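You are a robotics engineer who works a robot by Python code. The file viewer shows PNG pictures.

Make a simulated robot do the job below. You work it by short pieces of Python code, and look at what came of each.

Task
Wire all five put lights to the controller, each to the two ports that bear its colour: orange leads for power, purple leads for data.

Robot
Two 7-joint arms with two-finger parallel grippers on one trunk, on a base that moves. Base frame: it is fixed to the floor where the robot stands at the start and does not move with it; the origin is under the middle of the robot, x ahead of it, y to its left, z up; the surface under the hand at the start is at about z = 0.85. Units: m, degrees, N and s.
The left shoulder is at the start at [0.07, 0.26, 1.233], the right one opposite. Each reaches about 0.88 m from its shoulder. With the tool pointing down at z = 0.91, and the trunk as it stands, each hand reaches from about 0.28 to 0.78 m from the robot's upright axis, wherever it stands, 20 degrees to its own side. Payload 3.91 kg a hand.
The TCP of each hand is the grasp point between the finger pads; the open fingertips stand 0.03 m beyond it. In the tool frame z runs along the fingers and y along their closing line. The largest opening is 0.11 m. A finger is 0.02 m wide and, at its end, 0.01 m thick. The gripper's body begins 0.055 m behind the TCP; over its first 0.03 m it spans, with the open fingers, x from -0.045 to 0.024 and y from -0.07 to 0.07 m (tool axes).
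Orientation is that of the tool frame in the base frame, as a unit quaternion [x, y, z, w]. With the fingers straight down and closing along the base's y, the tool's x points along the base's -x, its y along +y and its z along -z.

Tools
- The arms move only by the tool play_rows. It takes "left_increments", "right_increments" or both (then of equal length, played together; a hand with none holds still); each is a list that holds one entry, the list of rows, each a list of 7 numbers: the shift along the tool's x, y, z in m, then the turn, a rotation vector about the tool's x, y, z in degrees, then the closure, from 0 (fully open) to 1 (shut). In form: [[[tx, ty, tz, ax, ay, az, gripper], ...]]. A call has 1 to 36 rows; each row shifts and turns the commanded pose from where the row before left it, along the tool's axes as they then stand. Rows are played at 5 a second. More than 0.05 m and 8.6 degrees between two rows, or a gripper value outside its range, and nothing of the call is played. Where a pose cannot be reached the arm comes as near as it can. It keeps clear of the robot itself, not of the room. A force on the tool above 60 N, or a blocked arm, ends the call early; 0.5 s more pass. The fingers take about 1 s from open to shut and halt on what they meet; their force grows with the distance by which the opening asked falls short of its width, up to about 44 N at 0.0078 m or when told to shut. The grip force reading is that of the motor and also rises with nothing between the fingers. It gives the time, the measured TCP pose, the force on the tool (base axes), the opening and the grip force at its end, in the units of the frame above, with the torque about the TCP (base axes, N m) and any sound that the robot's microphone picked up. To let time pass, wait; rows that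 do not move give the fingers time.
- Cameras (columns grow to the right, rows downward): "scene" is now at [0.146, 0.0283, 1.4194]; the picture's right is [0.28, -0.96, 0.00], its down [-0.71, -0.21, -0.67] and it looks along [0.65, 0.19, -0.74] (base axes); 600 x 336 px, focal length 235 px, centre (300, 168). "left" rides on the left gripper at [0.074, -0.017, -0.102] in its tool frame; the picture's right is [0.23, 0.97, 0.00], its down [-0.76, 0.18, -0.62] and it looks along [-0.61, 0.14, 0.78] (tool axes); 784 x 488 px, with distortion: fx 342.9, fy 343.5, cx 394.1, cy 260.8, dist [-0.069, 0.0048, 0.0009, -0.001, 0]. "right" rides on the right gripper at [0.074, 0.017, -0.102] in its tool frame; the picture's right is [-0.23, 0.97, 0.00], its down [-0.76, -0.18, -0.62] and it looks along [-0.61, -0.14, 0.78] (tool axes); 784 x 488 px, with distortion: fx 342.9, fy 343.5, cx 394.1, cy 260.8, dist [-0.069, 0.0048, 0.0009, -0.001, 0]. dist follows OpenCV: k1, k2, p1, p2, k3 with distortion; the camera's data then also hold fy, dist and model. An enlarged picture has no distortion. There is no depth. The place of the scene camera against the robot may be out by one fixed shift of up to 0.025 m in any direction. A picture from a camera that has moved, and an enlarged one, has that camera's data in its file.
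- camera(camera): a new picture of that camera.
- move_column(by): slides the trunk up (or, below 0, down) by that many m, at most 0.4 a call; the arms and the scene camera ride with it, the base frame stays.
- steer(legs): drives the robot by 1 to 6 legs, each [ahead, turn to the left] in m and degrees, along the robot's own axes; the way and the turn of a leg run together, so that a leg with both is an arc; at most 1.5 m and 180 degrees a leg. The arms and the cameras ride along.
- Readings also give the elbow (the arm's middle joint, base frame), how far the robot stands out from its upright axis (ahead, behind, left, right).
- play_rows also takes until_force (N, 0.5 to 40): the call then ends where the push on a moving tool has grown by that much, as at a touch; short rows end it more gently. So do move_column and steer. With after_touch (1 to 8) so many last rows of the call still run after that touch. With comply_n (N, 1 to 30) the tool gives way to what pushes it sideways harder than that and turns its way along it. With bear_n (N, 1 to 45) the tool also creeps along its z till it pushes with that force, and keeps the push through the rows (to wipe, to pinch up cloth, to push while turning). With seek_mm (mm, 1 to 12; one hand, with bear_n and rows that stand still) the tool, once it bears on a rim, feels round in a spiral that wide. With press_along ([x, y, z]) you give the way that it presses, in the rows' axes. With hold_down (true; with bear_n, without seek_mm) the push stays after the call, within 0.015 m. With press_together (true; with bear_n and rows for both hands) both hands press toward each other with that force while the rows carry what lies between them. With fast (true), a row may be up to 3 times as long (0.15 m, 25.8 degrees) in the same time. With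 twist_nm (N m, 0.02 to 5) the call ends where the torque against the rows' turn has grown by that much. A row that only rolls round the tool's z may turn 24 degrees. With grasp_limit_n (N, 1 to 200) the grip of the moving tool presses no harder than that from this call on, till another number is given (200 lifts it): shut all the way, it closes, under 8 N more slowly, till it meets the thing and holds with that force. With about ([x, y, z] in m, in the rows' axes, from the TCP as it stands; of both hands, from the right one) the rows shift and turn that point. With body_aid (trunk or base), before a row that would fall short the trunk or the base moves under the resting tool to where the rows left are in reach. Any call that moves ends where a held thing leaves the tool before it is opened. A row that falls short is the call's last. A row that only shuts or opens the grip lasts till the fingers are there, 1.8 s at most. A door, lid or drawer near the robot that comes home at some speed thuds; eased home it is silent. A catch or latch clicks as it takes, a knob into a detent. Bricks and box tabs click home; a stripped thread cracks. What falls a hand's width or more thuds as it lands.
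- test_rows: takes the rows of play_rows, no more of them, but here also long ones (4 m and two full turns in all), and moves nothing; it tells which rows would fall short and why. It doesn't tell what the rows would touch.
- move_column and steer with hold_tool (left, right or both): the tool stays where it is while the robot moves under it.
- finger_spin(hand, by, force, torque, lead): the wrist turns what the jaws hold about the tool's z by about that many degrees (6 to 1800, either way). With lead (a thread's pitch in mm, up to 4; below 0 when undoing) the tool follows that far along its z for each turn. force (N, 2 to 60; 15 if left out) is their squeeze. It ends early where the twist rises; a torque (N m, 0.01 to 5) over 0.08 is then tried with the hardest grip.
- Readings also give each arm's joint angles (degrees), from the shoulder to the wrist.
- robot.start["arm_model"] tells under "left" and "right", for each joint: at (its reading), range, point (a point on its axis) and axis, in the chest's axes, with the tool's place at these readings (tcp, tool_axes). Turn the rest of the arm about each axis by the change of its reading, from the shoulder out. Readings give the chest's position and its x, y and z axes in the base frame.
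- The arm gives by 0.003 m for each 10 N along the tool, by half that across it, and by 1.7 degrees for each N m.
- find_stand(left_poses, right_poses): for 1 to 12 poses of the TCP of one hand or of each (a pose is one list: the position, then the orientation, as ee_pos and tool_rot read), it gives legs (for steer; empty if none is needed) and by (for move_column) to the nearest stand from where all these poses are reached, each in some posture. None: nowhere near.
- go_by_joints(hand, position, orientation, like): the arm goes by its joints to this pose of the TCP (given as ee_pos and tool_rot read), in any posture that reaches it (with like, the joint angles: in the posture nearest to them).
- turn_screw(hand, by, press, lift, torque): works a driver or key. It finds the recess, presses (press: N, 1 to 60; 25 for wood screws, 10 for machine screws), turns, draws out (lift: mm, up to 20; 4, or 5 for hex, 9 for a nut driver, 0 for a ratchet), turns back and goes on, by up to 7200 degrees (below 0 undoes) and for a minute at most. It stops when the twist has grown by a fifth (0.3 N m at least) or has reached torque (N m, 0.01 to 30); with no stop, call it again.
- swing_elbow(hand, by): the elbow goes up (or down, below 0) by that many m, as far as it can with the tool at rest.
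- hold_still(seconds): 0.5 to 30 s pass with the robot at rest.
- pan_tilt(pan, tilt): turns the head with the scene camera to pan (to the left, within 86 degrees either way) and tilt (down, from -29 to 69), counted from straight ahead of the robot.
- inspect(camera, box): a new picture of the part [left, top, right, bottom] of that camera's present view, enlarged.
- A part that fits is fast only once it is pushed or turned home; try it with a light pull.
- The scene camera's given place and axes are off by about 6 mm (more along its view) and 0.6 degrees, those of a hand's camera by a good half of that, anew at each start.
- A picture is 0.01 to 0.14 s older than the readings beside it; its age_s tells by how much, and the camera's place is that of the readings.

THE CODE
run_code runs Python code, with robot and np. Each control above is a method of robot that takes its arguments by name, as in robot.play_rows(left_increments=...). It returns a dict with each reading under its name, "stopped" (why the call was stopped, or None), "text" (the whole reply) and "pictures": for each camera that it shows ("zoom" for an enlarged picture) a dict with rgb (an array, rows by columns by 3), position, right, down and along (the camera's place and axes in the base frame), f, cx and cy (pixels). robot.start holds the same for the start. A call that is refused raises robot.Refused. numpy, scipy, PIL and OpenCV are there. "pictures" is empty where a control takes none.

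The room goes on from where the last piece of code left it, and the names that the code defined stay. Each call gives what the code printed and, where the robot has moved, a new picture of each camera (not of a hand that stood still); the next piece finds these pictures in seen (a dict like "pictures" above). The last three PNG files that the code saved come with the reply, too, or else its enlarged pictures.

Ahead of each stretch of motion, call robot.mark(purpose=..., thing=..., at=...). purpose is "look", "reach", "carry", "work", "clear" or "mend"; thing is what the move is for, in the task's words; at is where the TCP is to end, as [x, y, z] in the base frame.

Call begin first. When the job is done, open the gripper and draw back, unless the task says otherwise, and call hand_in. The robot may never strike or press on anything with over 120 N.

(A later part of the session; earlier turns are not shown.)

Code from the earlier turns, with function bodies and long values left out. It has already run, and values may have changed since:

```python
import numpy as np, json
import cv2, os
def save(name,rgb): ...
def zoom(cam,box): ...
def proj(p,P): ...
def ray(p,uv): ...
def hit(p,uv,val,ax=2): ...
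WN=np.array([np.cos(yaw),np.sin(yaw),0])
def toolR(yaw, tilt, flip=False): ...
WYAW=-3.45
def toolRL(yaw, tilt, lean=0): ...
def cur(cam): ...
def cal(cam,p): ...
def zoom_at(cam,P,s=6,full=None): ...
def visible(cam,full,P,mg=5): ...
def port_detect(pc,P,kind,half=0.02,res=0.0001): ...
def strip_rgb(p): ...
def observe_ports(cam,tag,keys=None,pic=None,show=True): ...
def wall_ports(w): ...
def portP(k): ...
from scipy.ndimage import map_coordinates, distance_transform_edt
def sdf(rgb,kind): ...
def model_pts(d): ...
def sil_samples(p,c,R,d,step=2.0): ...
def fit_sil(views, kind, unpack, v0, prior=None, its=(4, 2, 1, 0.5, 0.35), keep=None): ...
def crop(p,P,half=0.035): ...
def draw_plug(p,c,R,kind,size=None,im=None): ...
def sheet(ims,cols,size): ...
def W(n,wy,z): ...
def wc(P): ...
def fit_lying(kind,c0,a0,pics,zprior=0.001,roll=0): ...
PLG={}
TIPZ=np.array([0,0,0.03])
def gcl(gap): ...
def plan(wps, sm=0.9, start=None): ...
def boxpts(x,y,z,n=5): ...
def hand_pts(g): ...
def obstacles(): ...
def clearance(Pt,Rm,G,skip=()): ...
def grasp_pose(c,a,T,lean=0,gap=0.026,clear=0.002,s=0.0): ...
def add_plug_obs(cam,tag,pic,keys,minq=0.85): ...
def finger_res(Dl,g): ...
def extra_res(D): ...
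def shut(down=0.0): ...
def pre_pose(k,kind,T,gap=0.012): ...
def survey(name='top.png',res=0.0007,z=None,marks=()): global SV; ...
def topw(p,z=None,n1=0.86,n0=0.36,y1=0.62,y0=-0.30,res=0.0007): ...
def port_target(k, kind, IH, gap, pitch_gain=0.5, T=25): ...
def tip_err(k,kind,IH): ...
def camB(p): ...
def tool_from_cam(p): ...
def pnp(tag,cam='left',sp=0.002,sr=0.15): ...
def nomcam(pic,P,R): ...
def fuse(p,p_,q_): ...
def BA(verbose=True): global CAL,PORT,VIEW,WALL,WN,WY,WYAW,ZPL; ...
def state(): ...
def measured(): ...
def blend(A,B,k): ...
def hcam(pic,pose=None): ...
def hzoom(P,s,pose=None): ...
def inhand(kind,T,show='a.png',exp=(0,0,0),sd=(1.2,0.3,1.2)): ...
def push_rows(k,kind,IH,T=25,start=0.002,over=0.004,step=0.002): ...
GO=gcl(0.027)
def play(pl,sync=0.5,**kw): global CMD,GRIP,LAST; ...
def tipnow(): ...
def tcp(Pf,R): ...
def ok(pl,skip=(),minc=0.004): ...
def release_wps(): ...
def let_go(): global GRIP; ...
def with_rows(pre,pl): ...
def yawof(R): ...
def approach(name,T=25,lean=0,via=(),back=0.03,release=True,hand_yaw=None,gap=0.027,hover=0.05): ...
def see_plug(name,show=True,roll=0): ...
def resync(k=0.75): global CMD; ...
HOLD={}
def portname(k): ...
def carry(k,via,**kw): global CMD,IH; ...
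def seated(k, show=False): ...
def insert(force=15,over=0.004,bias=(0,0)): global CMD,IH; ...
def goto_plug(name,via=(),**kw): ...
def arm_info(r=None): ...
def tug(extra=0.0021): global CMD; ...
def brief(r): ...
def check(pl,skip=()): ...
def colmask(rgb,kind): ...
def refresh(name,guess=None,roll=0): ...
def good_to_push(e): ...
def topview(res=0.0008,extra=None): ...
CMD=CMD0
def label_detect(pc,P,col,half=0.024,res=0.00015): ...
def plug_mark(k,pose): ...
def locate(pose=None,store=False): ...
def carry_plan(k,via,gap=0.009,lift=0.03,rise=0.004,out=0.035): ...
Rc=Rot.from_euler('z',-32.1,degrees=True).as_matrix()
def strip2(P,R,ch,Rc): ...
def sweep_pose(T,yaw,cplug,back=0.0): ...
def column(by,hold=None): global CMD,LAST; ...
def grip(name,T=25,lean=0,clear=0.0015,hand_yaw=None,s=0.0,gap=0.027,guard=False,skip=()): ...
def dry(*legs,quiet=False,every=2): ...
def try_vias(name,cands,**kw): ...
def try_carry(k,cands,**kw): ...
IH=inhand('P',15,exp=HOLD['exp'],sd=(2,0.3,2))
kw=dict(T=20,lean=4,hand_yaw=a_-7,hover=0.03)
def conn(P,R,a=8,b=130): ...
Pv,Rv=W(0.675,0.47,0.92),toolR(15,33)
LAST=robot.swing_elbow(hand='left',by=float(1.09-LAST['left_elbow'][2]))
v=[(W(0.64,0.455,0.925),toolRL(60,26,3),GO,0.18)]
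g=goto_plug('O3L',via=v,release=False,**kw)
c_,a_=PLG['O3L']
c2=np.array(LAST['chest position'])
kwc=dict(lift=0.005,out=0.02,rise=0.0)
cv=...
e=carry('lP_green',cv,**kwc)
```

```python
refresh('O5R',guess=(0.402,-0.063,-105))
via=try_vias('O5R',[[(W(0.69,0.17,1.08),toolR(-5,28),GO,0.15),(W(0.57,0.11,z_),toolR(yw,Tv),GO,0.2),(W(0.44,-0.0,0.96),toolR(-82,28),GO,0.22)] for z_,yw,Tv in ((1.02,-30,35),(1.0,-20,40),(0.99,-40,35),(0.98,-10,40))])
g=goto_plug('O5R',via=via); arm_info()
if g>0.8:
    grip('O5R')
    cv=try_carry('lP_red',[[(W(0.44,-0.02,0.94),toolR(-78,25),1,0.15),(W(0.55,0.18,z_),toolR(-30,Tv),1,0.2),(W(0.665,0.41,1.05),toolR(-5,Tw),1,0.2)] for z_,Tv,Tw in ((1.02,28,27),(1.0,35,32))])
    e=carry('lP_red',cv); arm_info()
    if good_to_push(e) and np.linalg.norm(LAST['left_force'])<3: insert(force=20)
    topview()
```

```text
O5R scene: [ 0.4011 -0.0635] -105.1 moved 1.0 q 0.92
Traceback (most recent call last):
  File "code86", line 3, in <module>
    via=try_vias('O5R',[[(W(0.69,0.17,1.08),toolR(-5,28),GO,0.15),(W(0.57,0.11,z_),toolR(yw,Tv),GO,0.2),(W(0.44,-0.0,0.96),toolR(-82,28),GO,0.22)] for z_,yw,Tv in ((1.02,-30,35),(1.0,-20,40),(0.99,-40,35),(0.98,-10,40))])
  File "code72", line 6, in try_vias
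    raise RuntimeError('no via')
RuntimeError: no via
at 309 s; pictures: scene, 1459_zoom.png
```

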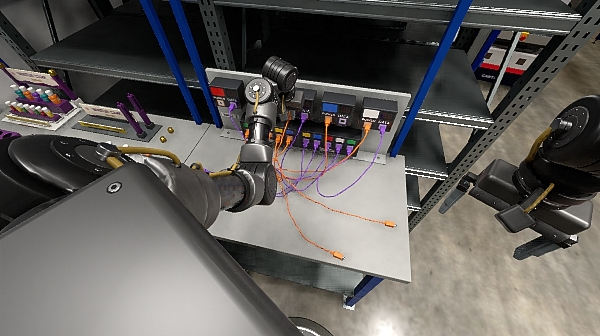

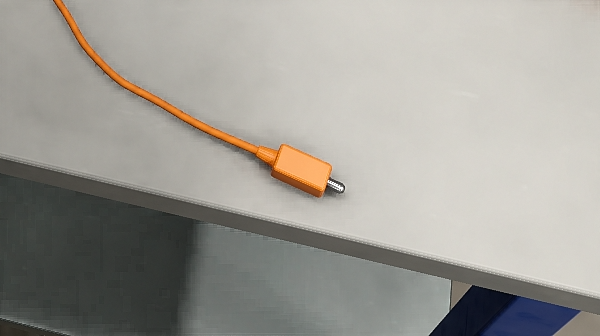

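```python
def release_wps():
    R=CMD[1]; Pf=tipnow(); T=HOLD['T']
    if Pf[2]>1.0: return [(Pf+np.array([0,0,0.018])-WN*0.022,toolR(WYAW,T+5),GO,0.1)]
    return [(Pf-R[:,2]*0.03-WN*0.004,R,GO,0.1)]
rng=np.random.default_rng(1); U=rng.uniform
def search(make,planner,N=120,want=6,show=True):
    good=[]; fails={}
    for i in range(N):
        v=make(); pl=planner(v)
        if len(pl[0])>36: continue
        t=robot.test_rows(left_increments=[pl[0]])['text']
        if t.startswith('every'): good.append((len(pl[0]),i,v))
        else: key=t[t.find('(row'):][:45]; fails[key]=fails.get(key,0)+1
        if len(good)>=want: break
    if show: print(len(good),'good of',i+1,sorted(fails.items(),key=lambda x:-x[1])[:4] if not good else '')
    if not good: return None
    L_,_,v=min(good,key=lambda g:g[:2])
    if show: print(L_,[(np.round(wc(w[0]),3).tolist(),round(yawof(w[1])),round(np.degrees(np.arccos(-w[1][2,2])))) for w in v])
    return v
mk=lambda:[(W(U(0.66,0.69),U(0.13,0.18),U(1.06,1.075)),toolR(U(-10,5),U(32,45)),GO,0.16),(W(U(0.54,0.59),U(-0.08,0.1),U(0.95,1.0)),toolR(U(-55,-5),U(25,45)),GO,0.22),(W(U(0.42,0.49),U(-0.1,-0.02),U(0.93,0.96)),toolR(U(-95,-65),U(22,32)),GO,0.22)]
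via=search(mk,lambda v:approach('O5R',via=v,hover=0.035)[0]); save('a.png',np.zeros((8,8,3)))
```

```text
6 good of 13 
25 [([0.689, 0.15, 1.064], 3, 34), ([0.577, -0.046, 0.97], -43, 42), ([0.447, -0.022, 0.949], -74, 27)]
at 309 s; pictures: scene, a.png
```

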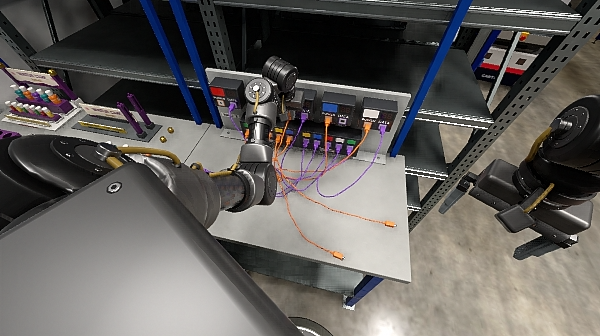

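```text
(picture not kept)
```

```python
def carry_rows(k,v,**kw):
    pl,at=carry_plan(k,v,**kw); return (pl[0]+[[*map(float,pl[2][-1].T@WN*0.024),0,0,0,1.]],)
g=goto_plug('O5R',via=via,hover=0.035); arm_info()
if g>0.8:
    grip('O5R')
    mk=lambda:[(W(U(0.43,0.47),U(-0.04,0.0),U(0.93,0.95)),toolR(U(-85,-65),U(23,30)),1,0.15),(W(U(0.53,0.57),U(0.15,0.22),U(0.99,1.03)),toolR(U(-40,-15),U(24,36)),1,0.2),(W(U(0.65,0.68),U(0.40,0.43),U(1.04,1.055)),toolR(U(-10,0),U(25,33)),1,0.2)]
    cv=search(mk,lambda v:carry_rows('lP_red',v))
    if cv:
        e=carry('lP_red',cv); arm_info()
        if good_to_push(e) and np.linalg.norm(LAST['left_force'])<3: insert(force=20)
    topview()
```

```text
25 rows; every row is in reach ; clear mm {'lgreen': 6.6}
t 309.8 stop: None F [-0.5  0.6  0.9] gap 0.0263 q [33, 13, 34, 85, -35, -101, 25] 
t 314.9 stop: None F [ 0.5  0.1 -0.1] gap 0.0263 q [19, 35, -45, 108, -67, -38, 48] 
   measured-commanded mm [-2.1  2.1  1.8] deg 0.3
O5R seen at [ 0.4018 -0.0621  0.8564] yaw -105.0 moved mm [0.7 1.4 0.1] q 0.95
elbow [0.392 0.311 1.13 ] w5 [0.467 0.09  1.124] w6 [0.421 0.043 1.083] fk err 1.4
t 316.9 stop: None F [0.7 0.3 0.3] gap 0.0135 q [17, 32, -46, 102, -61, -39, 41] 
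6 good of 6 
26 [([0.445, -0.039, 0.932], -81, 26), ([0.549, 0.212, 1.003], -39, 34), ([0.652, 0.403, 1.054], -2, 28)]
t 322.4 stop: None F [0.7 0.9 0.4] gap 0.0135 q [-54, 113, -8, 78, -10, 6, 137] 
located by [2, 2, 2] shift [-1.  -0.4  0.1] cost 5.3
in hand: shift mm [ 0.21 -0.13  0.48] yaw,pitch,roll [ 0.1  0.7 -0.2] q 0.95 0.087
tip vs port mm: depth -10.2 left -0.2 up 0.3 | axis yaw 0.2 up -0.5
elbow [0.473 0.436 1.489] w5 [0.63  0.446 1.315] w6 [0.668 0.451 1.248] fk err 0.8
t 324.6 stop: None F [-11.6  -0.6   1.2] gap 0.0135 q [-60, 115, -3, 72, -10, 10, 139] 
   measured-commanded mm [-7.  -0.   0.1] deg 0.9
located by [1, 2, 2] shift [-1.   0.5  0.6] cost 4.5
in hand: shift mm [ 0.21 -0.14  0.5 ] yaw,pitch,roll [ 0.1  0.5 -0. ] q 1.0 0.043
tip vs port mm: depth 5.1 left 0.6 up 0.2 | axis yaw 0.3 up -1.1
NOT SEATED
at 325 s; pictures: scene, right, left, a.png
```

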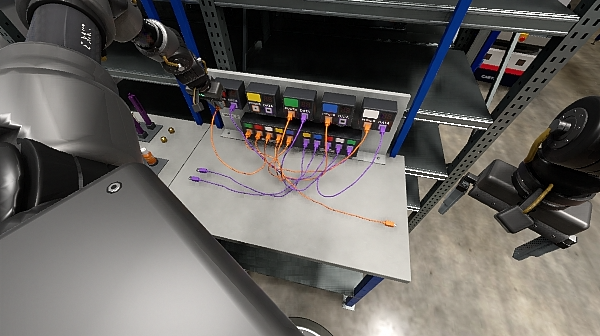

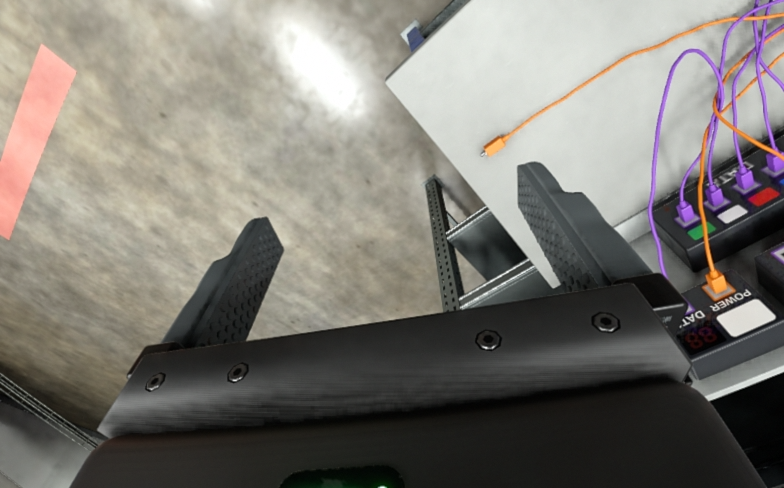

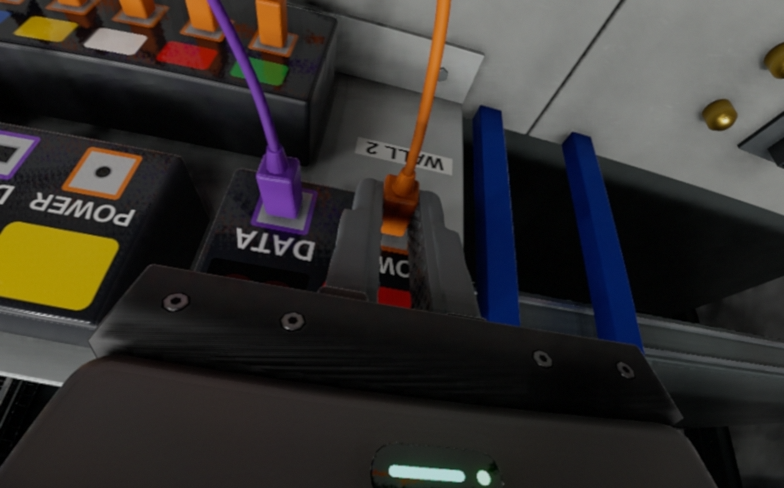

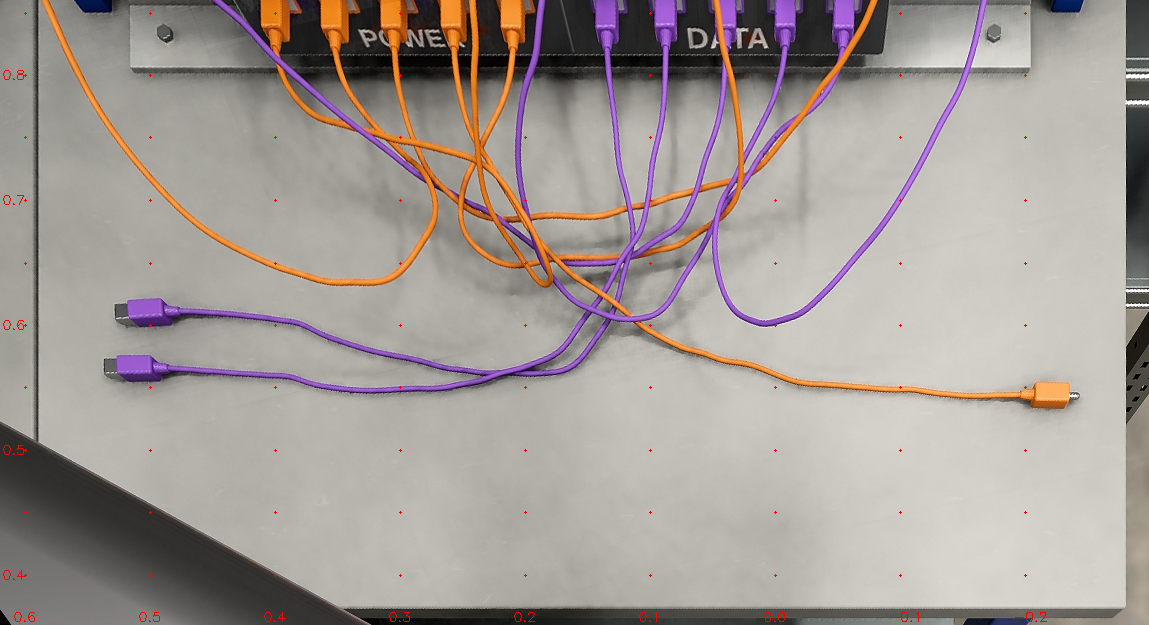

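```python
def push_more(d=0.005,force=14):
    global CMD,IH
    k=HOLD['port']; kind=HOLD['name'][0]; rows=[[*map(float,CMD[1].T@WN*d/4),0,0,0,1.]]*4
    print(robot.test_rows(left_increments=[rows])['text'])
    robot.mark(purpose='work',thing='plug into the '+portname(k),at=(HOLD['A'][0]+WN*0.004).tolist())
    r=play(rows,sync=0,until_force=force); C=CMD; CMD=measured(); CMD=locate(); IH=inhand(kind,HOLD['T'],exp=HOLD['exp']); e=tip_err(k,kind,IH); HOLD['A']=CMD; CMD=C
    return r.get('heard'),e
h,e=push_more()
if h and 'snap' in h: tug()
```

```text
every row is in reach
t 325.6 stop: None F [-14.7  -0.6   0. ] gap 0.0135 q [-61, 115, -2, 71, -9, 11, 139] {'heard': 'snap'}
   measured-commanded mm [-7.8  0.5  0.2] deg 1.0
located by [1, 2, 2] shift [-1.  -0.   0.5] cost 4.3
in hand: shift mm [ 0.19 -0.13  0.53] yaw,pitch,roll [ 0.2  0.5 -0. ] q 0.98 0.049
tip vs port mm: depth 9.2 left 0.6 up 0.2 | axis yaw 0.2 up -1.1
t 326.5 stop: None F [2.6 2.2 1.2] gap 0.0135 q [-59, 114, -3, 73, -10, 9, 138] 
   measured-commanded mm [ 1.6 -0.6  0.5] deg 0.2
located by [1, 2, 2] shift [-0.6  1.1 -0.3] cost 5.2
pull N 1.3, hand moved mm [-0.7 -0.1 -0.5]
at 327 s; pictures: scene, left, a.png
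```

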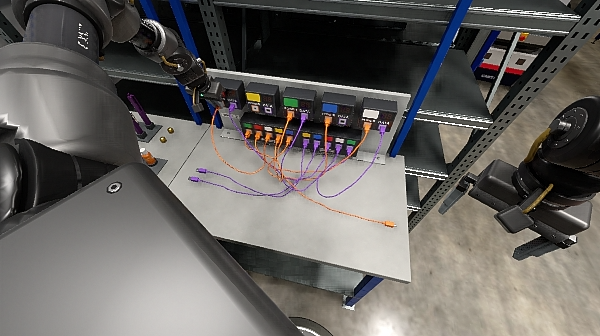

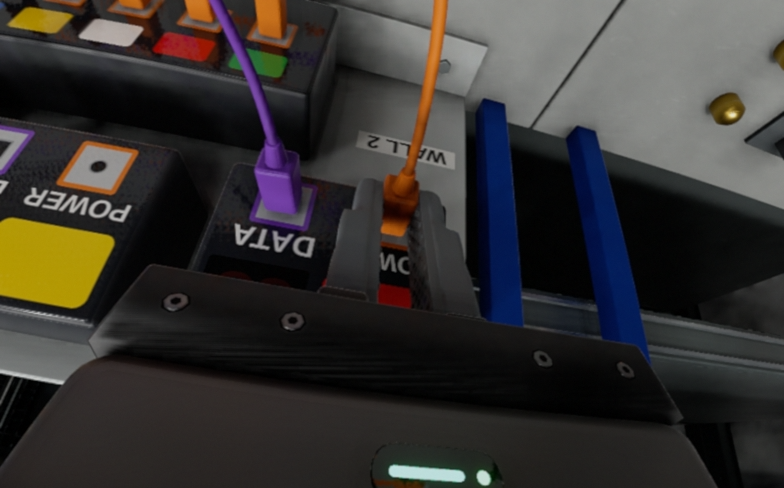

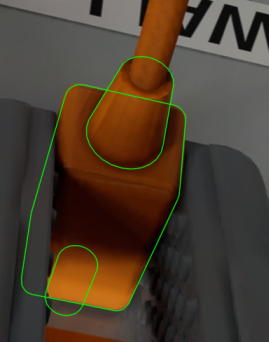

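```python
refresh('O4R',guess=(0.544,-0.2205,-93))
mk=lambda:[(W(U(0.66,0.69),U(0.39,0.43),U(1.07,1.09)),toolR(U(-15,0),U(24,34)),GO,0.16),(W(U(0.55,0.59),U(0.1,0.2),U(1.02,1.07)),toolR(U(-50,-25),U(24,34)),GO,0.22),(W(U(0.52,0.55),U(-0.15,-0.1),U(0.96,0.99)),toolR(U(-88,-75),U(23,28)),GO,0.22)]
via=search(mk,lambda v:approach('O4R',via=v,hover=0.035)[0])
g=goto_plug('O4R',via=via,hover=0.035); arm_info()
if g>0.8:
    grip('O4R')
    mk=lambda:[(W(U(0.50,0.52),U(-0.17,-0.14),U(0.93,0.95)),toolR(U(-80,-65),U(23,30)),1,0.15),(W(U(0.46,0.50),U(0.06,0.12),U(0.97,1.0)),toolR(U(-45,-25),U(24,34)),1,0.2),(W(U(0.60,0.64),U(0.29,0.31),U(1.03,1.05)),toolR(U(-12,-3),U(22,32)),1,0.2)]
    cv=search(mk,lambda v:carry_rows('lP_yellow',v))
    if cv:
        e=carry('lP_yellow',cv); arm_info()
        if good_to_push(e) and np.linalg.norm(LAST['left_force'])<3: insert(force=22,over=0.0055)
    topview()
```

```text
O4R scene: [ 0.5427 -0.2192] -94.9 moved 1.9 q 0.88
6 good of 11 
26 [([0.685, 0.392, 1.087], -3, 33), ([0.577, 0.116, 1.042], -39, 30), ([0.531, -0.116, 0.966], -83, 26)]
26 rows; every row is in reach ; clear mm {'lred': 5.8}
t 327.3 stop: None F [ 0.8 -0.9  0. ] gap 0.0268 q [-59, 114, -3, 73, -9, 9, 138] 
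   measured-commanded mm [ 0.3 -0.3 -0.8] deg 0.5
t 333.2 stop: None F [-0.2 -0.8 -0.2] gap 0.0268 q [45, 18, -60, 68, -58, -28, 47] 
   measured-commanded mm [-4.2 -0.3  1.6] deg 0.4
O4R seen at [ 0.5416 -0.2177  0.8564] yaw -95.3 moved mm [-1.1  1.5  0.1] q 0.99
elbow [0.468 0.143 1.179] w5 [ 0.571 -0.063  1.135] w6 [ 0.542 -0.113  1.084] fk err 0.6
t 335.1 stop: None F [0. 0. 0.] gap 0.0135 q [45, 15, -62, 59, -52, -26, 41] 
6 good of 6 
26 [([0.514, -0.141, 0.945], -69, 28), ([0.492, 0.076, 0.989], -29, 33), ([0.636, 0.308, 1.032], -9, 27)]
t 340.4 stop: None F [ 0.4 -1.4  0.1] gap 0.0135 q [41, 73, -46, 85, -62, -26, 117] 
   measured-commanded mm [-0.9  1.1 -1.8] deg 0.3
located by [1, 5, 3] shift [-0.4 -0.2 -0.8] cost 4.4
in hand: shift mm [ 0.06 -0.05  1.  ] yaw,pitch,roll [ 0.1 -0.1 -0.2] q 0.95 0.074
tip vs port mm: depth -10.0 left 0.7 up -2.1 | axis yaw 0.1 up 0.4
elbow [0.447 0.458 1.343] w5 [0.652 0.347 1.315] w6 [0.668 0.318 1.246] fk err 0.3
t 342.8 stop: None F [-11.4   2.5  -0.7] gap 0.0135 q [45, 70, -46, 77, -65, -25, 113] {'heard': 'snap'}
   measured-commanded mm [-4.7 -0.4  0.3] deg 0.8
located by [1, 5, 3] shift [-0.9  0.6  0.5] cost 4.5
in hand: shift mm [-0.05 -0.1   1.09] yaw,pitch,roll [-0.  -0.4 -0.2] q 1.0 0.053
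tip vs port mm: depth 9.0 left 0.3 up 0.6 | axis yaw 0.1 up -0.4
t 344.7 stop: None F [ 2.6  1.5 -0.9] gap 0.0135 q [44, 71, -46, 79, -64, -25, 114] 
   measured-commanded mm [ 2.  -0.  -0.9] deg 0.3
located by [1, 4, 3] shift [-0.6  0.2  1.3] cost 4.4
pull N 0.9, hand moved mm [-0.2 -0.1 -0.5]
at 345 s; pictures: scene, left, a.png
```

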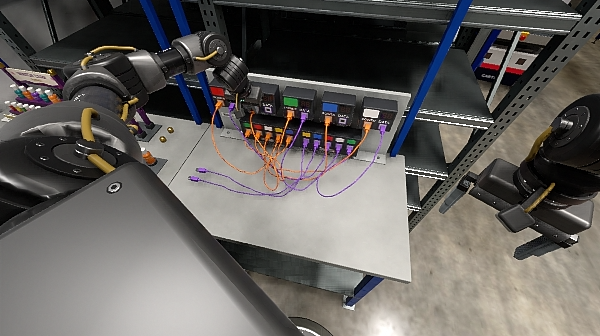

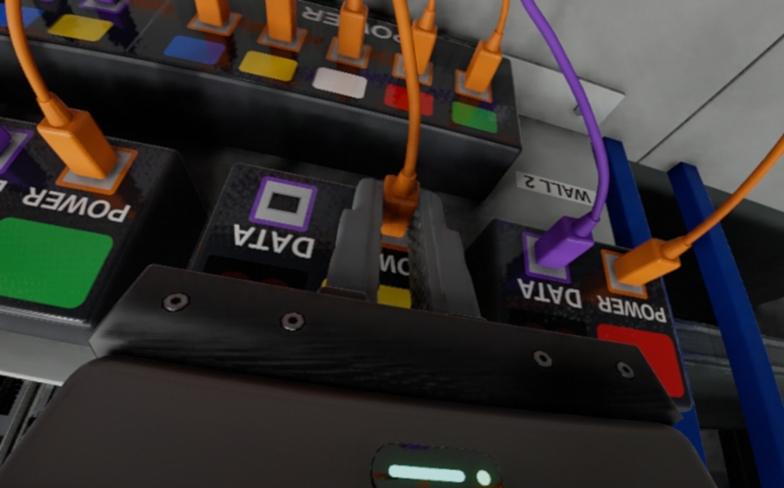

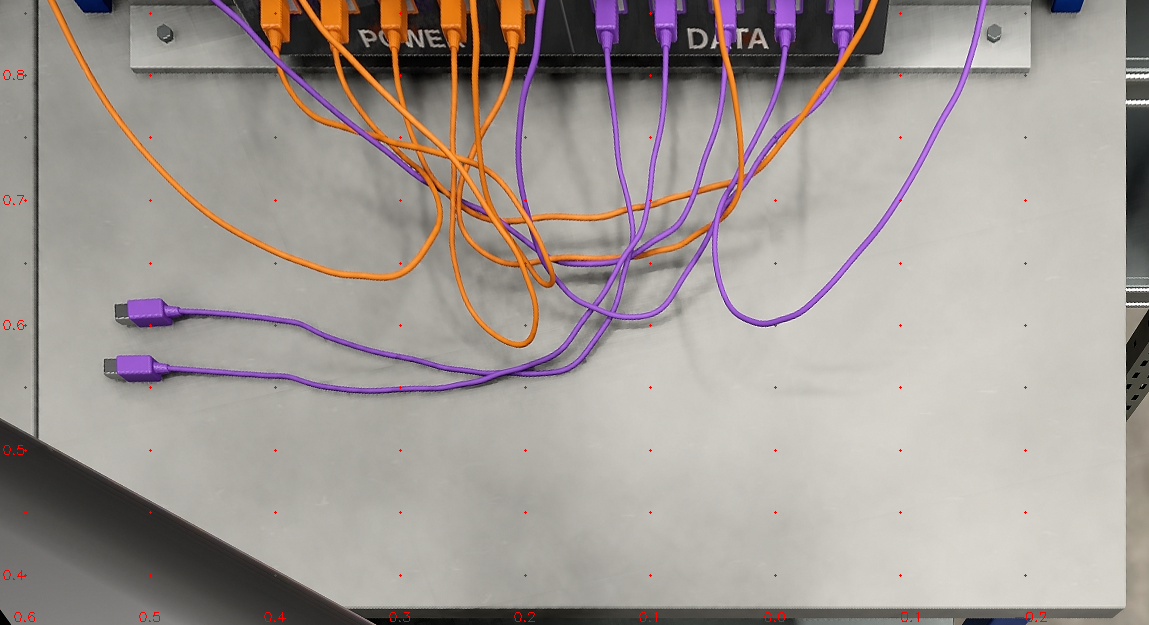

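```python
refresh('P3L',guess=(0.565,0.51,86))
mk=lambda:[(W(U(0.66,0.69),U(0.29,0.33),U(1.06,1.08)),toolR(U(-5,10),U(28,40)),GO,0.16),(W(U(0.55,0.59),U(0.2,0.38),U(0.92,0.98)),toolR(U(10,45),U(30,45)),GO,0.22),(W(U(0.54,0.56),U(0.42,0.48),U(0.92,0.95)),toolR(U(60,80),U(25,35)),GO,0.22)]
via=search(mk,lambda v:approach('P3L',via=v,hover=0.03)[0],N=200); save('a.png',np.zeros((8,8,3)))
if via:
    g=goto_plug('P3L',via=via,hover=0.03); arm_info()
```

```text
P3L scene: [0.5639 0.5074] 87.4 moved 2.8 q 0.92
6 good of 11 
22 [([0.676, 0.314, 1.073], 1, 39), ([0.583, 0.368, 0.947], 36, 36), ([0.546, 0.459, 0.948], 76, 28)]
22 rows; every row is in reach ; clear mm {'lyellow': 5.4}
t 346.1 stop: None F [ 0.2 -1.   0.1] gap 0.0266 q [44, 71, -46, 80, -64, -25, 114] 
t 351.7 stop: None F [ 2.4 -1.   0.5] gap 0.027 q [-5, 29, 44, 80, -53, -90, 127] 
   measured-commanded mm [-1.5  1.2  1.9] deg 0.2
P3L seen at [0.5646 0.5075 0.8563] yaw 88.1 moved mm [0.7 0.1 0. ] q 0.93
elbow [0.28  0.373 1.106] w5 [0.502 0.446 1.105] w6 [0.564 0.403 1.085] fk err 1.2
at 352 s; pictures: scene, left, a.png
```

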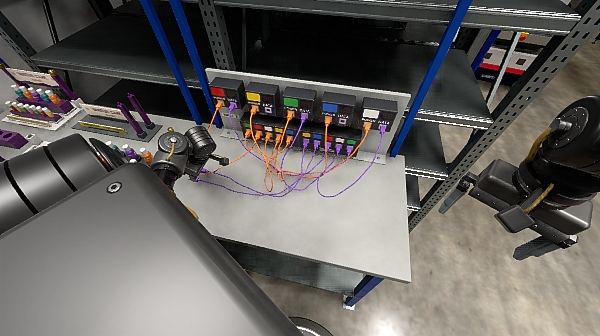

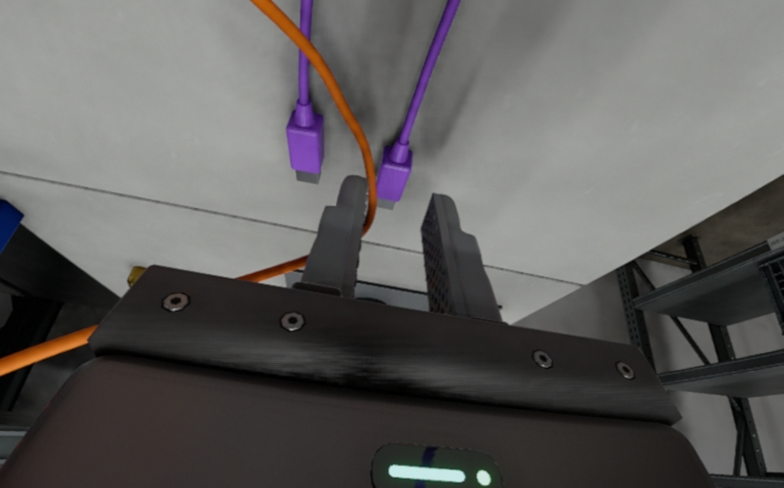

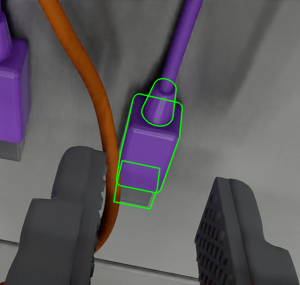

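```python
z=zoom('scene',[165,85,315,195]); save('a.png',cv2.resize(z['rgb'],None,fx=1.8,fy=1.8,interpolation=cv2.INTER_CUBIC))
save('b.png',zoom('left',[150,120,470,320])['rgb']); print(wc(tipnow()))
```

```text
[0.5629 0.4956 0.8843]
at 352 s; pictures: a.png, b.png
```

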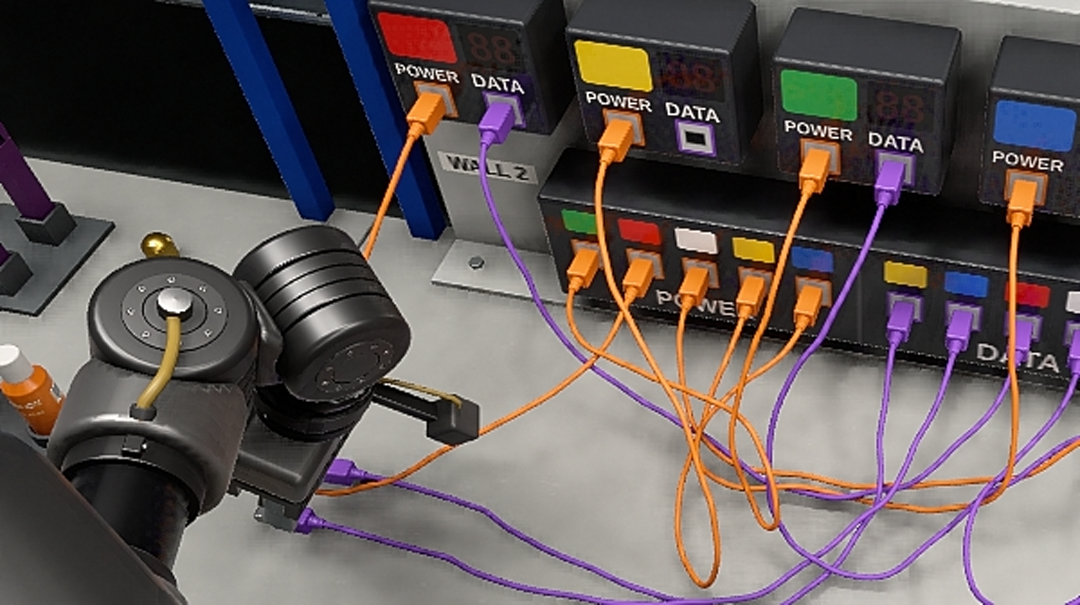

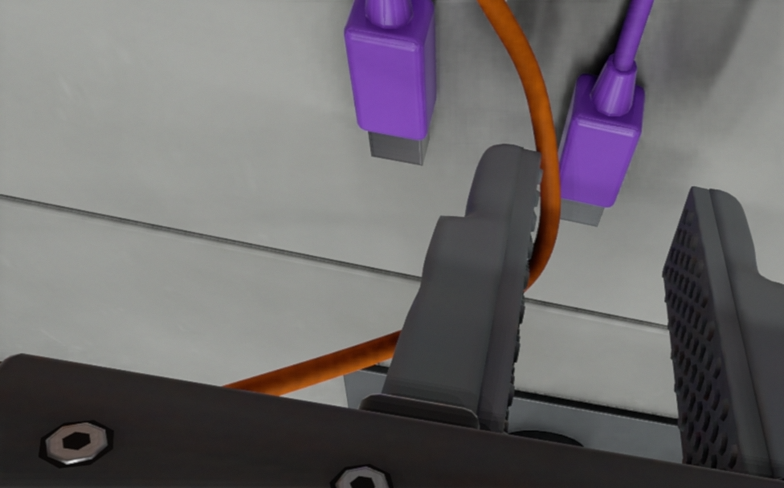

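```python
R=CMD[1]
robot.mark(purpose='mend',thing='free the finger from the red power lead',at=tcp(W(0.603,0.465,0.995),R))
play(ok(plan([(W(0.598,0.472,0.893),R,GO,0.07),(W(0.603,0.465,0.995),toolR(80,28),GO,0.09)])))
z=zoom('scene',[165,85,315,195]); save('a.png',cv2.resize(z['rgb'],None,fx=1.5,fy=1.5,interpolation=cv2.INTER_CUBIC))
```

```text
t 354.3 stop: None F [-0.3 -1.  -0.5] gap 0.0266 q [10, 22, 55, 94, -60, -111, 110]
at 354 s; pictures: scene, left, a.png
```

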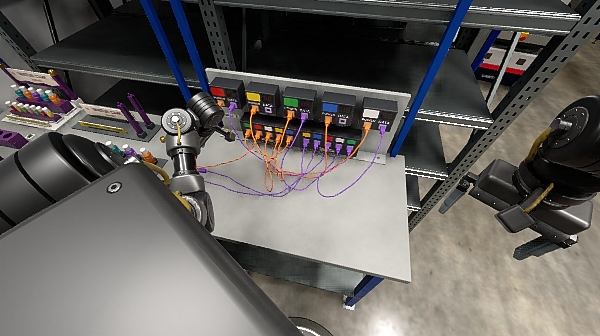

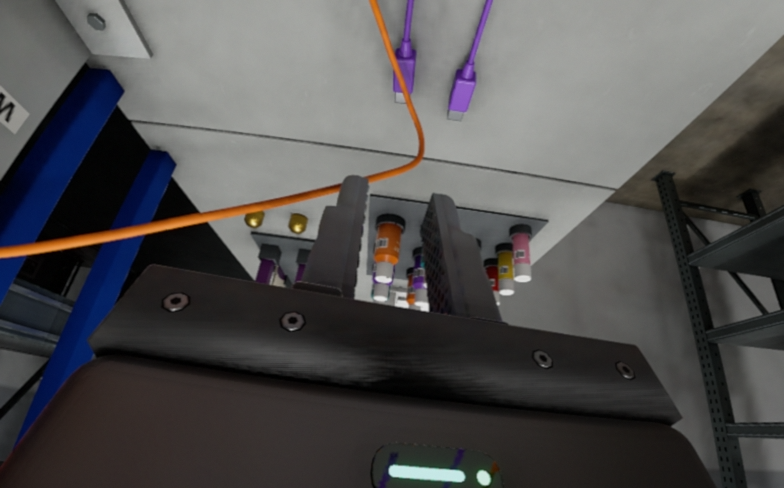

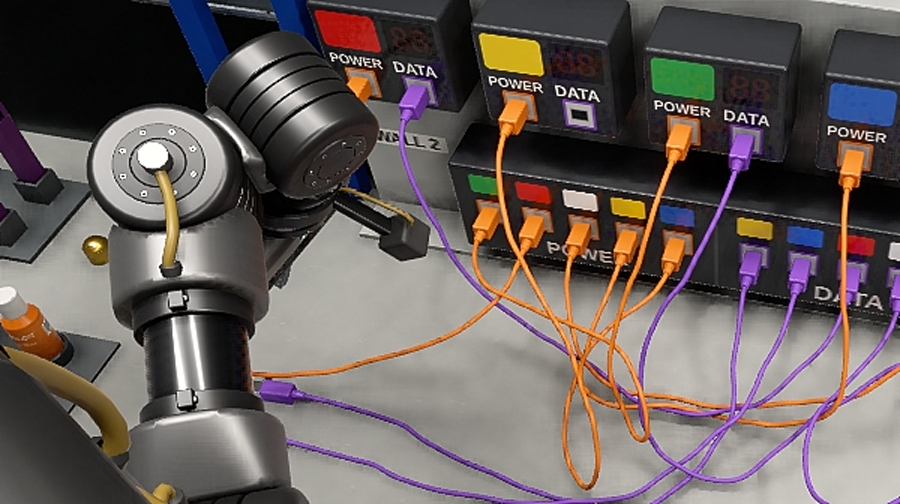

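```python
resync(0.7); hp=cur('left'); hc=hcam(hp); scz=cal('scene',z)
A_=np.array([(372,0),(395,60),(415,120),(422,150),(410,167),(370,180),(300,197),(200,217),(100,237),(0,252)],float)
B_=np.array([(524,258),(505,290),(470,325),(400,355),(330,370),(255,376)],float)/1.5
def dens(C,n=40): return np.concatenate([np.linspace(a,b,n,endpoint=False) for a,b in zip(C[:-1],C[1:])])
Bd=dens(B_)
for uv in A_[:4]:
    d=ray(hc,uv); ts=np.linspace(0.04,0.3,400); X_=hc['position']+ts[:,None]*d; D=np.linalg.norm(proj(scz,X_)[:,None]-Bd[None],axis=2).min(1); i=D.argmin(); print(uv,np.round(wc(X_[i]),3),round(D[i],1))
for uv in A_[3:]:
    print(uv,[np.round(wc(hit(hc,uv,z_)),3).tolist() for z_ in (0.9,0.94,0.98)])
print(wc(hc['position']))
# width of the cable in the picture gives its distance
m=colmask(hp['rgb'],'O'); dt=distance_transform_edt(m)
for uv in A_[1:-1]:
    zz=zoom('left',[np.clip(uv[0]-65,0,653),np.clip(uv[1]-40,0,400),np.clip(uv[0]-65,0,653)+130.6,np.clip(uv[1]-40,0,400)+81.3]); zc=hcam(zz); d=ray(hc,uv); u2=proj(zc,hc['position']+d*0.15)
    dt=distance_transform_edt(colmask(zz['rgb'],'O')); x,y=int(u2[0]),int(u2[1]); win=dt[max(0,y-35):y+35,max(0,x-35):x+35]; rad=win.max()-0.5
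    dep=0.002*zc['f']/rad; X_=hc['position']+d*dep/(d@hc['along']); print('by width',uv,round(rad,1),np.round(wc(X_),3))
save('a.png',np.zeros((8,8,3)))
```

```text
[372.   0.] [0.632 0.442 0.878] 0.1
[395.  60.] [0.616 0.474 0.881] 0.3
[415. 120.] [0.598 0.503 0.899] 6.1
[422. 150.] [0.592 0.498 0.929] 19.2
[422. 150.] [[0.589, 0.529, 0.9], [0.593, 0.486, 0.94], [0.597, 0.442, 0.98]]
[410. 167.] [[0.595, 0.55, 0.9], [0.598, 0.502, 0.94], [0.601, 0.454, 0.98]]
[370. 180.] [[0.626, 0.574, 0.9], [0.622, 0.521, 0.94], [0.618, 0.467, 0.98]]
[300. 197.] [[0.693, 0.615, 0.9], [0.674, 0.553, 0.94], [0.655, 0.49, 0.98]]
[200. 217.] [[0.82, 0.685, 0.9], [0.773, 0.607, 0.94], [0.725, 0.529, 0.98]]
[100. 237.] [[1.017, 0.788, 0.9], [0.925, 0.687, 0.94], [0.834, 0.586, 0.98]]
[  0. 252.] [[1.336, 0.937, 0.9], [1.174, 0.803, 0.94], [1.011, 0.669, 0.98]]
[0.6075 0.3349 1.0794]
by width [395.  60.] 18.5 [0.616 0.472 0.884]
by width [415. 120.] 17.0 [0.598 0.506 0.896]
by width [422. 150.] 17.5 [0.59  0.511 0.917]
by width [410. 167.] 19.7 [0.598 0.497 0.944]
by width [370. 180.] 22.0 [0.619 0.486 0.966]
by width [300. 197.] 25.5 [0.649 0.471 0.993]
by width [200. 217.] 30.8 [0.676 0.448 1.022]
by width [100. 237.] 16.5 [0.79  0.537 0.999]
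at 354 s; pictures: a.png
```

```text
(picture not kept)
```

```python
c_,a_=PLG['P3L']; Pg,Rg=grasp_pose(c_,a_,25,gap=0.024); Pp=Pg-Rg[:,2]*0.02
pl=ok(plan([(W(0.55,0.47,0.972),toolR(82,30),gcl(0.024),0.12),(W(0.52,0.49,0.905),toolR(a_,26),gcl(0.024),0.12),(Pp-WN*0.035+[0,0,0.003],Rg,gcl(0.024),0.1),(Pp,Rg,gcl(0.024),0.07)]))
robot.mark(purpose='reach',thing='purple plug on the bench',at=tcp(Pg,Rg)); play(pl); resync(0.6); see_plug('P3L')
```

```text
t 357.3 stop: None F [ 0.6 -0.8  0.4] gap 0.0245 q [-6, 30, 41, 77, -51, -87, 129] 
P3L seen at [0.5652 0.5086 0.8564] yaw 87.5 moved mm [0.6 1.1 0.1] q 1.0
at 357 s; pictures: scene, left, a.png
```

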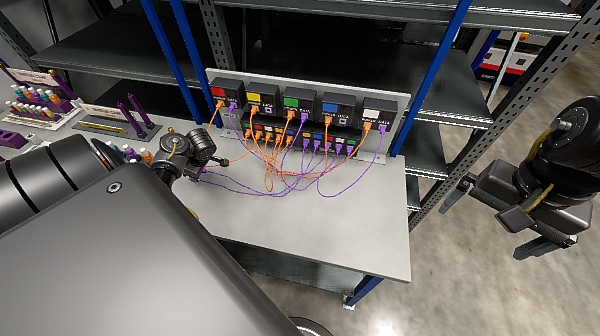

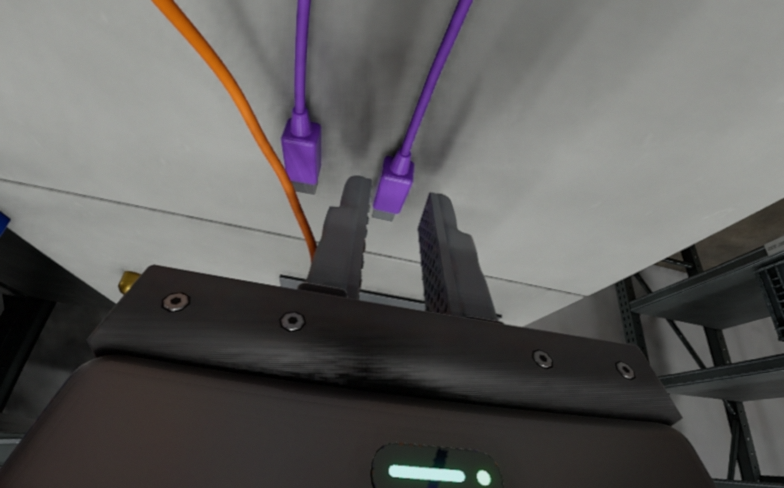

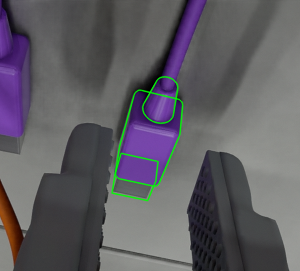

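```python
grip('P3L',gap=0.024)
mk=lambda:[(W(0.525,0.495,0.89),toolR(U(80,86),25),1,0.1),(W(U(0.49,0.51),U(0.33,0.38),U(0.95,0.98)),toolR(U(45,65),U(28,38)),1,0.18),(W(U(0.52,0.55),U(0.08,0.14),U(1.0,1.03)),toolR(U(5,25),U(34,44)),1,0.2),(W(U(0.64,0.67),U(-0.005,0.005),U(1.045,1.055)),toolR(U(-4,2),U(28,36)),1,0.18)]
cv=search(mk,lambda v:carry_rows('lD_blue',v,lift=0.02,out=0.03))
if cv:
    e=carry('lD_blue',cv,lift=0.02,out=0.03); arm_info()
    if good_to_push(e) and np.linalg.norm(LAST['left_force'])<2.5: insert(force=22,over=0.0055)
topview()
```

```text
t 359.2 stop: None F [ 0.5 -0.4  1.1] gap 0.0137 q [-7, 33, 36, 73, -47, -81, 129] 
6 good of 6 
27 [([0.525, 0.495, 0.89], 80, 25), ([0.491, 0.373, 0.96], 51, 36), ([0.53, 0.124, 1.011], 11, 38), ([0.645, -0.004, 1.054], 1, 32)]
t 364.8 stop: None F [ 0.9  0.8 -0.4] gap 0.0137 q [38, 10, 8, 78, -58, -95, 74] 
   measured-commanded mm [ 1.8 -1.1 -2.9] deg 0.1
located by [1, 7, 3] shift [ 0.5 -0.4  0.1] cost 12.9
in hand: shift mm [-0.25 -0.06  1.43] yaw,pitch,roll [ 0.2 -1.1  0. ] q 0.96 0.089
tip vs port mm: depth -7.5 left -1.1 up -1.5 | axis yaw 0.3 up 0.9
elbow [0.439 0.133 1.153] w5 [0.651 0.069 1.23 ] w6 [ 0.668 -0.005  1.246] fk err 1.5
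t 367.4 stop: None F [-11.3   0.4  -1.7] gap 0.0137 q [41, 12, 6, 72, -56, -92, 73] {'heard': 'snap'}
   measured-commanded mm [-4.6 -0.3 -0.2] deg 0.5
located by [0, 7, 4] shift [-0.2  0.3  1. ] cost 8.9
in hand: shift mm [-0.29 -0.04  1.46] yaw,pitch,roll [ 0.2 -1.  -0.1] q 0.99 0.081
tip vs port mm: depth 12.4 left 0.2 up 0.4 | axis yaw 0.2 up -0.1
t 368.5 stop: None F [ 5.  -1.6 -2. ] gap 0.0137 q [40, 12, 6, 74, -56, -92, 73] 
located by [0, 7, 4] shift [-0.1  0.4  0.8] cost 9.8
pull N 3.4, hand moved mm [-0.3  0.1 -0.4]
at 369 s; pictures: scene, left, a.png
```

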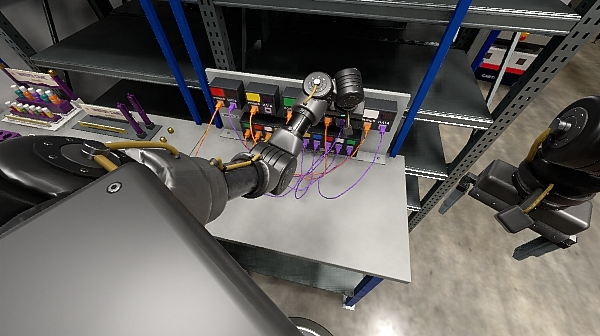

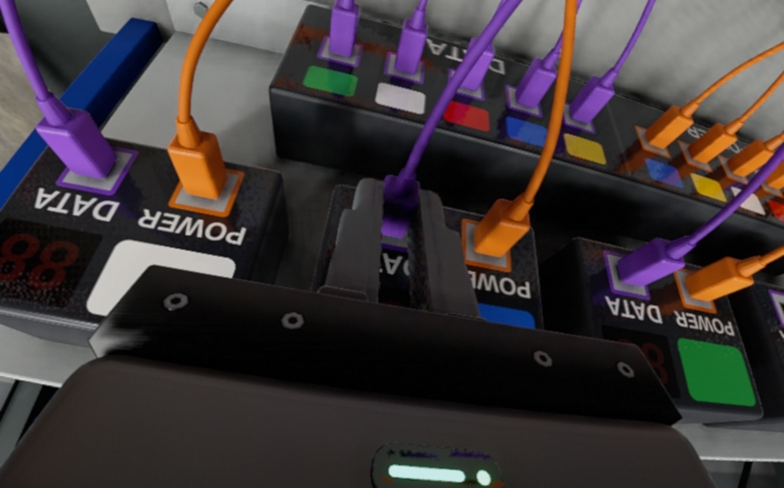

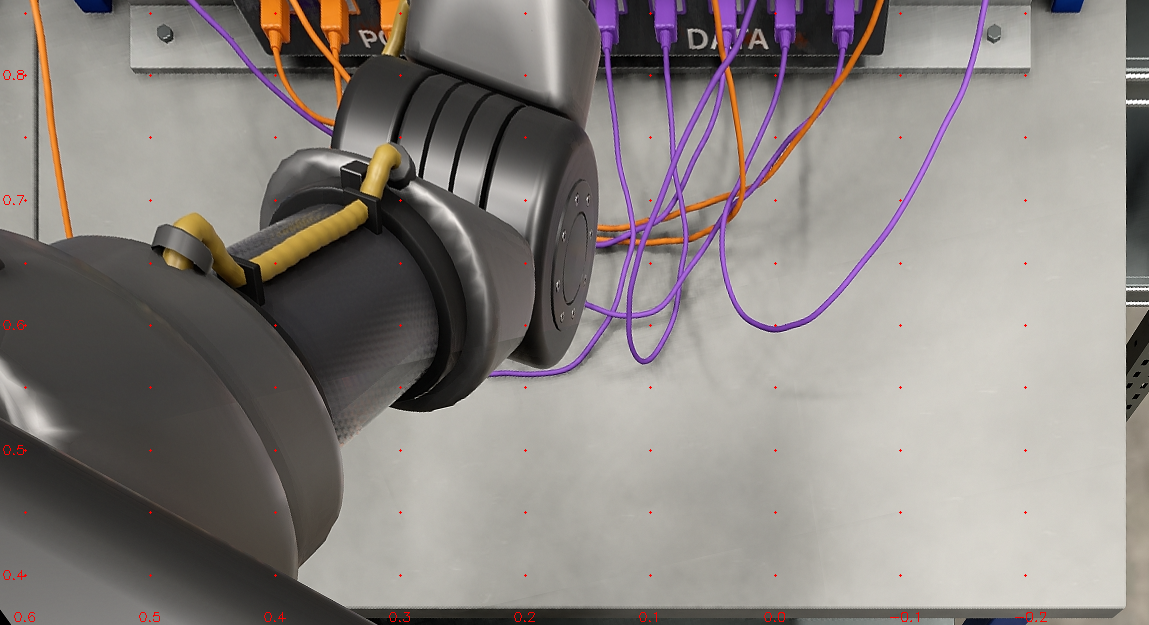

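```python
PLG['P2L']=(W(0.6095,0.502,ZPL),89); c_,a_=PLG['P2L']; Pg,Rg=grasp_pose(c_,a_,25,gap=0.024); Pp=Pg-Rg[:,2]*0.019; Pw=Pp-WN*0.06
mk=lambda:[(W(U(0.64,0.66),U(0.0,0.02),U(1.06,1.075)),toolR(U(-3,5),U(33,42)),GO,0.16),(W(U(0.51,0.53),U(0.1,0.16),U(1.0,1.03)),toolR(U(8,25),U(34,44)),GO,0.22),(W(U(0.48,0.5),U(0.35,0.4),U(0.93,0.96)),toolR(U(50,68),U(28,38)),gcl(0.024),0.22),(Pw-WN*0.03+[0,0,0.008],Rg,gcl(0.024),0.16),(Pw,Rg,gcl(0.024),0.08)]
via=search(mk,lambda v:with_rows(let_go(),plan(release_wps()+v)))
pl=with_rows(let_go(),plan(release_wps()+via)); ok(pl,skip=('plug_lD_blue',))
robot.mark(purpose='clear',thing='plug in the '+portname('lD_blue'),at=CMD[0].tolist()); play(pl[0][:2],sync=0)
robot.mark(purpose='reach',thing='purple plug on the bench',at=tcp(Pg,Rg)); play(pl[0][2:]); resync(0.6); see_plug('P2L',show=False)
z=zoom('scene',[165,85,315,195]); save('a.png',cv2.resize(z['rgb'],None,fx=1.4,fy=1.4,interpolation=cv2.INTER_CUBIC))
```

```text
6 good of 6 
26 [([0.642, 0.015, 1.065], -3, 34), ([0.526, 0.136, 1.006], 20, 35), ([0.493, 0.383, 0.93], 59, 35), ([0.52, 0.494, 0.881], 89, 25), ([0.55, 0.494, 0.873], 89, 25)]
26 rows; every row is in reach ; clear mm {'lblue': 4.5}
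t 369.8 stop: None F [-0.2 -0.7 -0.4] gap 0.027 q [40, 12, 6, 73, -56, -92, 73] 
t 374.9 stop: None F [-0.6  0.2  0.1] gap 0.0247 q [-8, 28, 42, 81, -46, -89, 125] 
P2L seen at [0.6093 0.499  0.8564] yaw 90.1 moved mm [-0.2 -3.   0.1] q 0.8
at 375 s; pictures: scene, left, a.png
```

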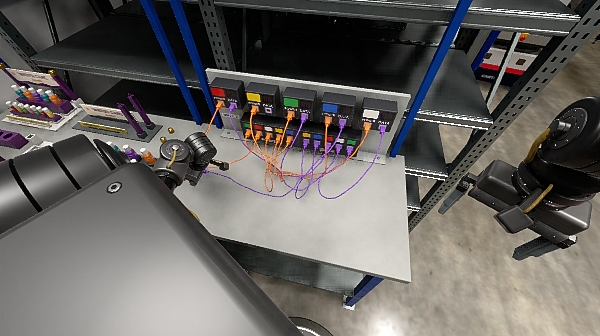

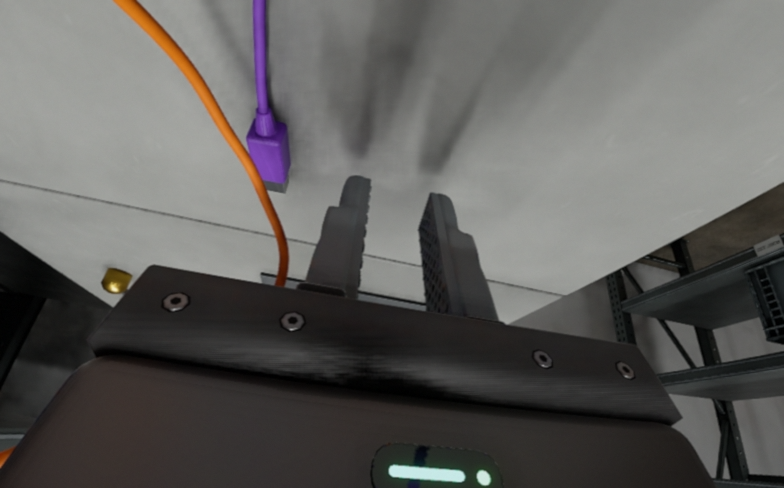

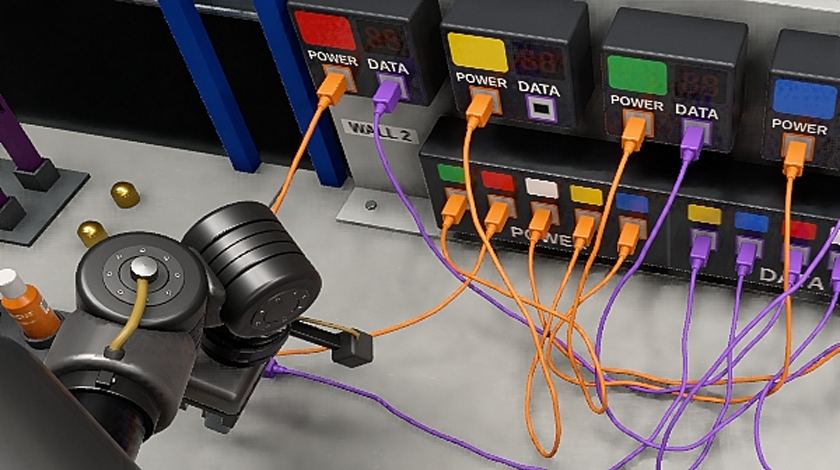

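```python
PLG['P2L']=(W(0.6093,0.5,ZPL),89.5); c_,a_=PLG['P2L']; Pg,Rg=grasp_pose(c_,a_,25,gap=0.024); Pp=Pg-Rg[:,2]*0.019
play(ok(plan([(Pp,Rg,gcl(0.024),0.06)]))); resync(0.5); see_plug('P2L')
```

```text
t 376.8 stop: None F [-0.6 -0.7  0.9] gap 0.0247 q [1, 35, 34, 68, -45, -85, 128] 
   measured-commanded mm [-1.   2.2 -0. ] deg 0.3
P2L seen at [0.6099 0.4986 0.8563] yaw 90.1 moved mm [ 0.6 -1.4 -0. ] q 0.95
at 377 s; pictures: scene, left, a.png
```

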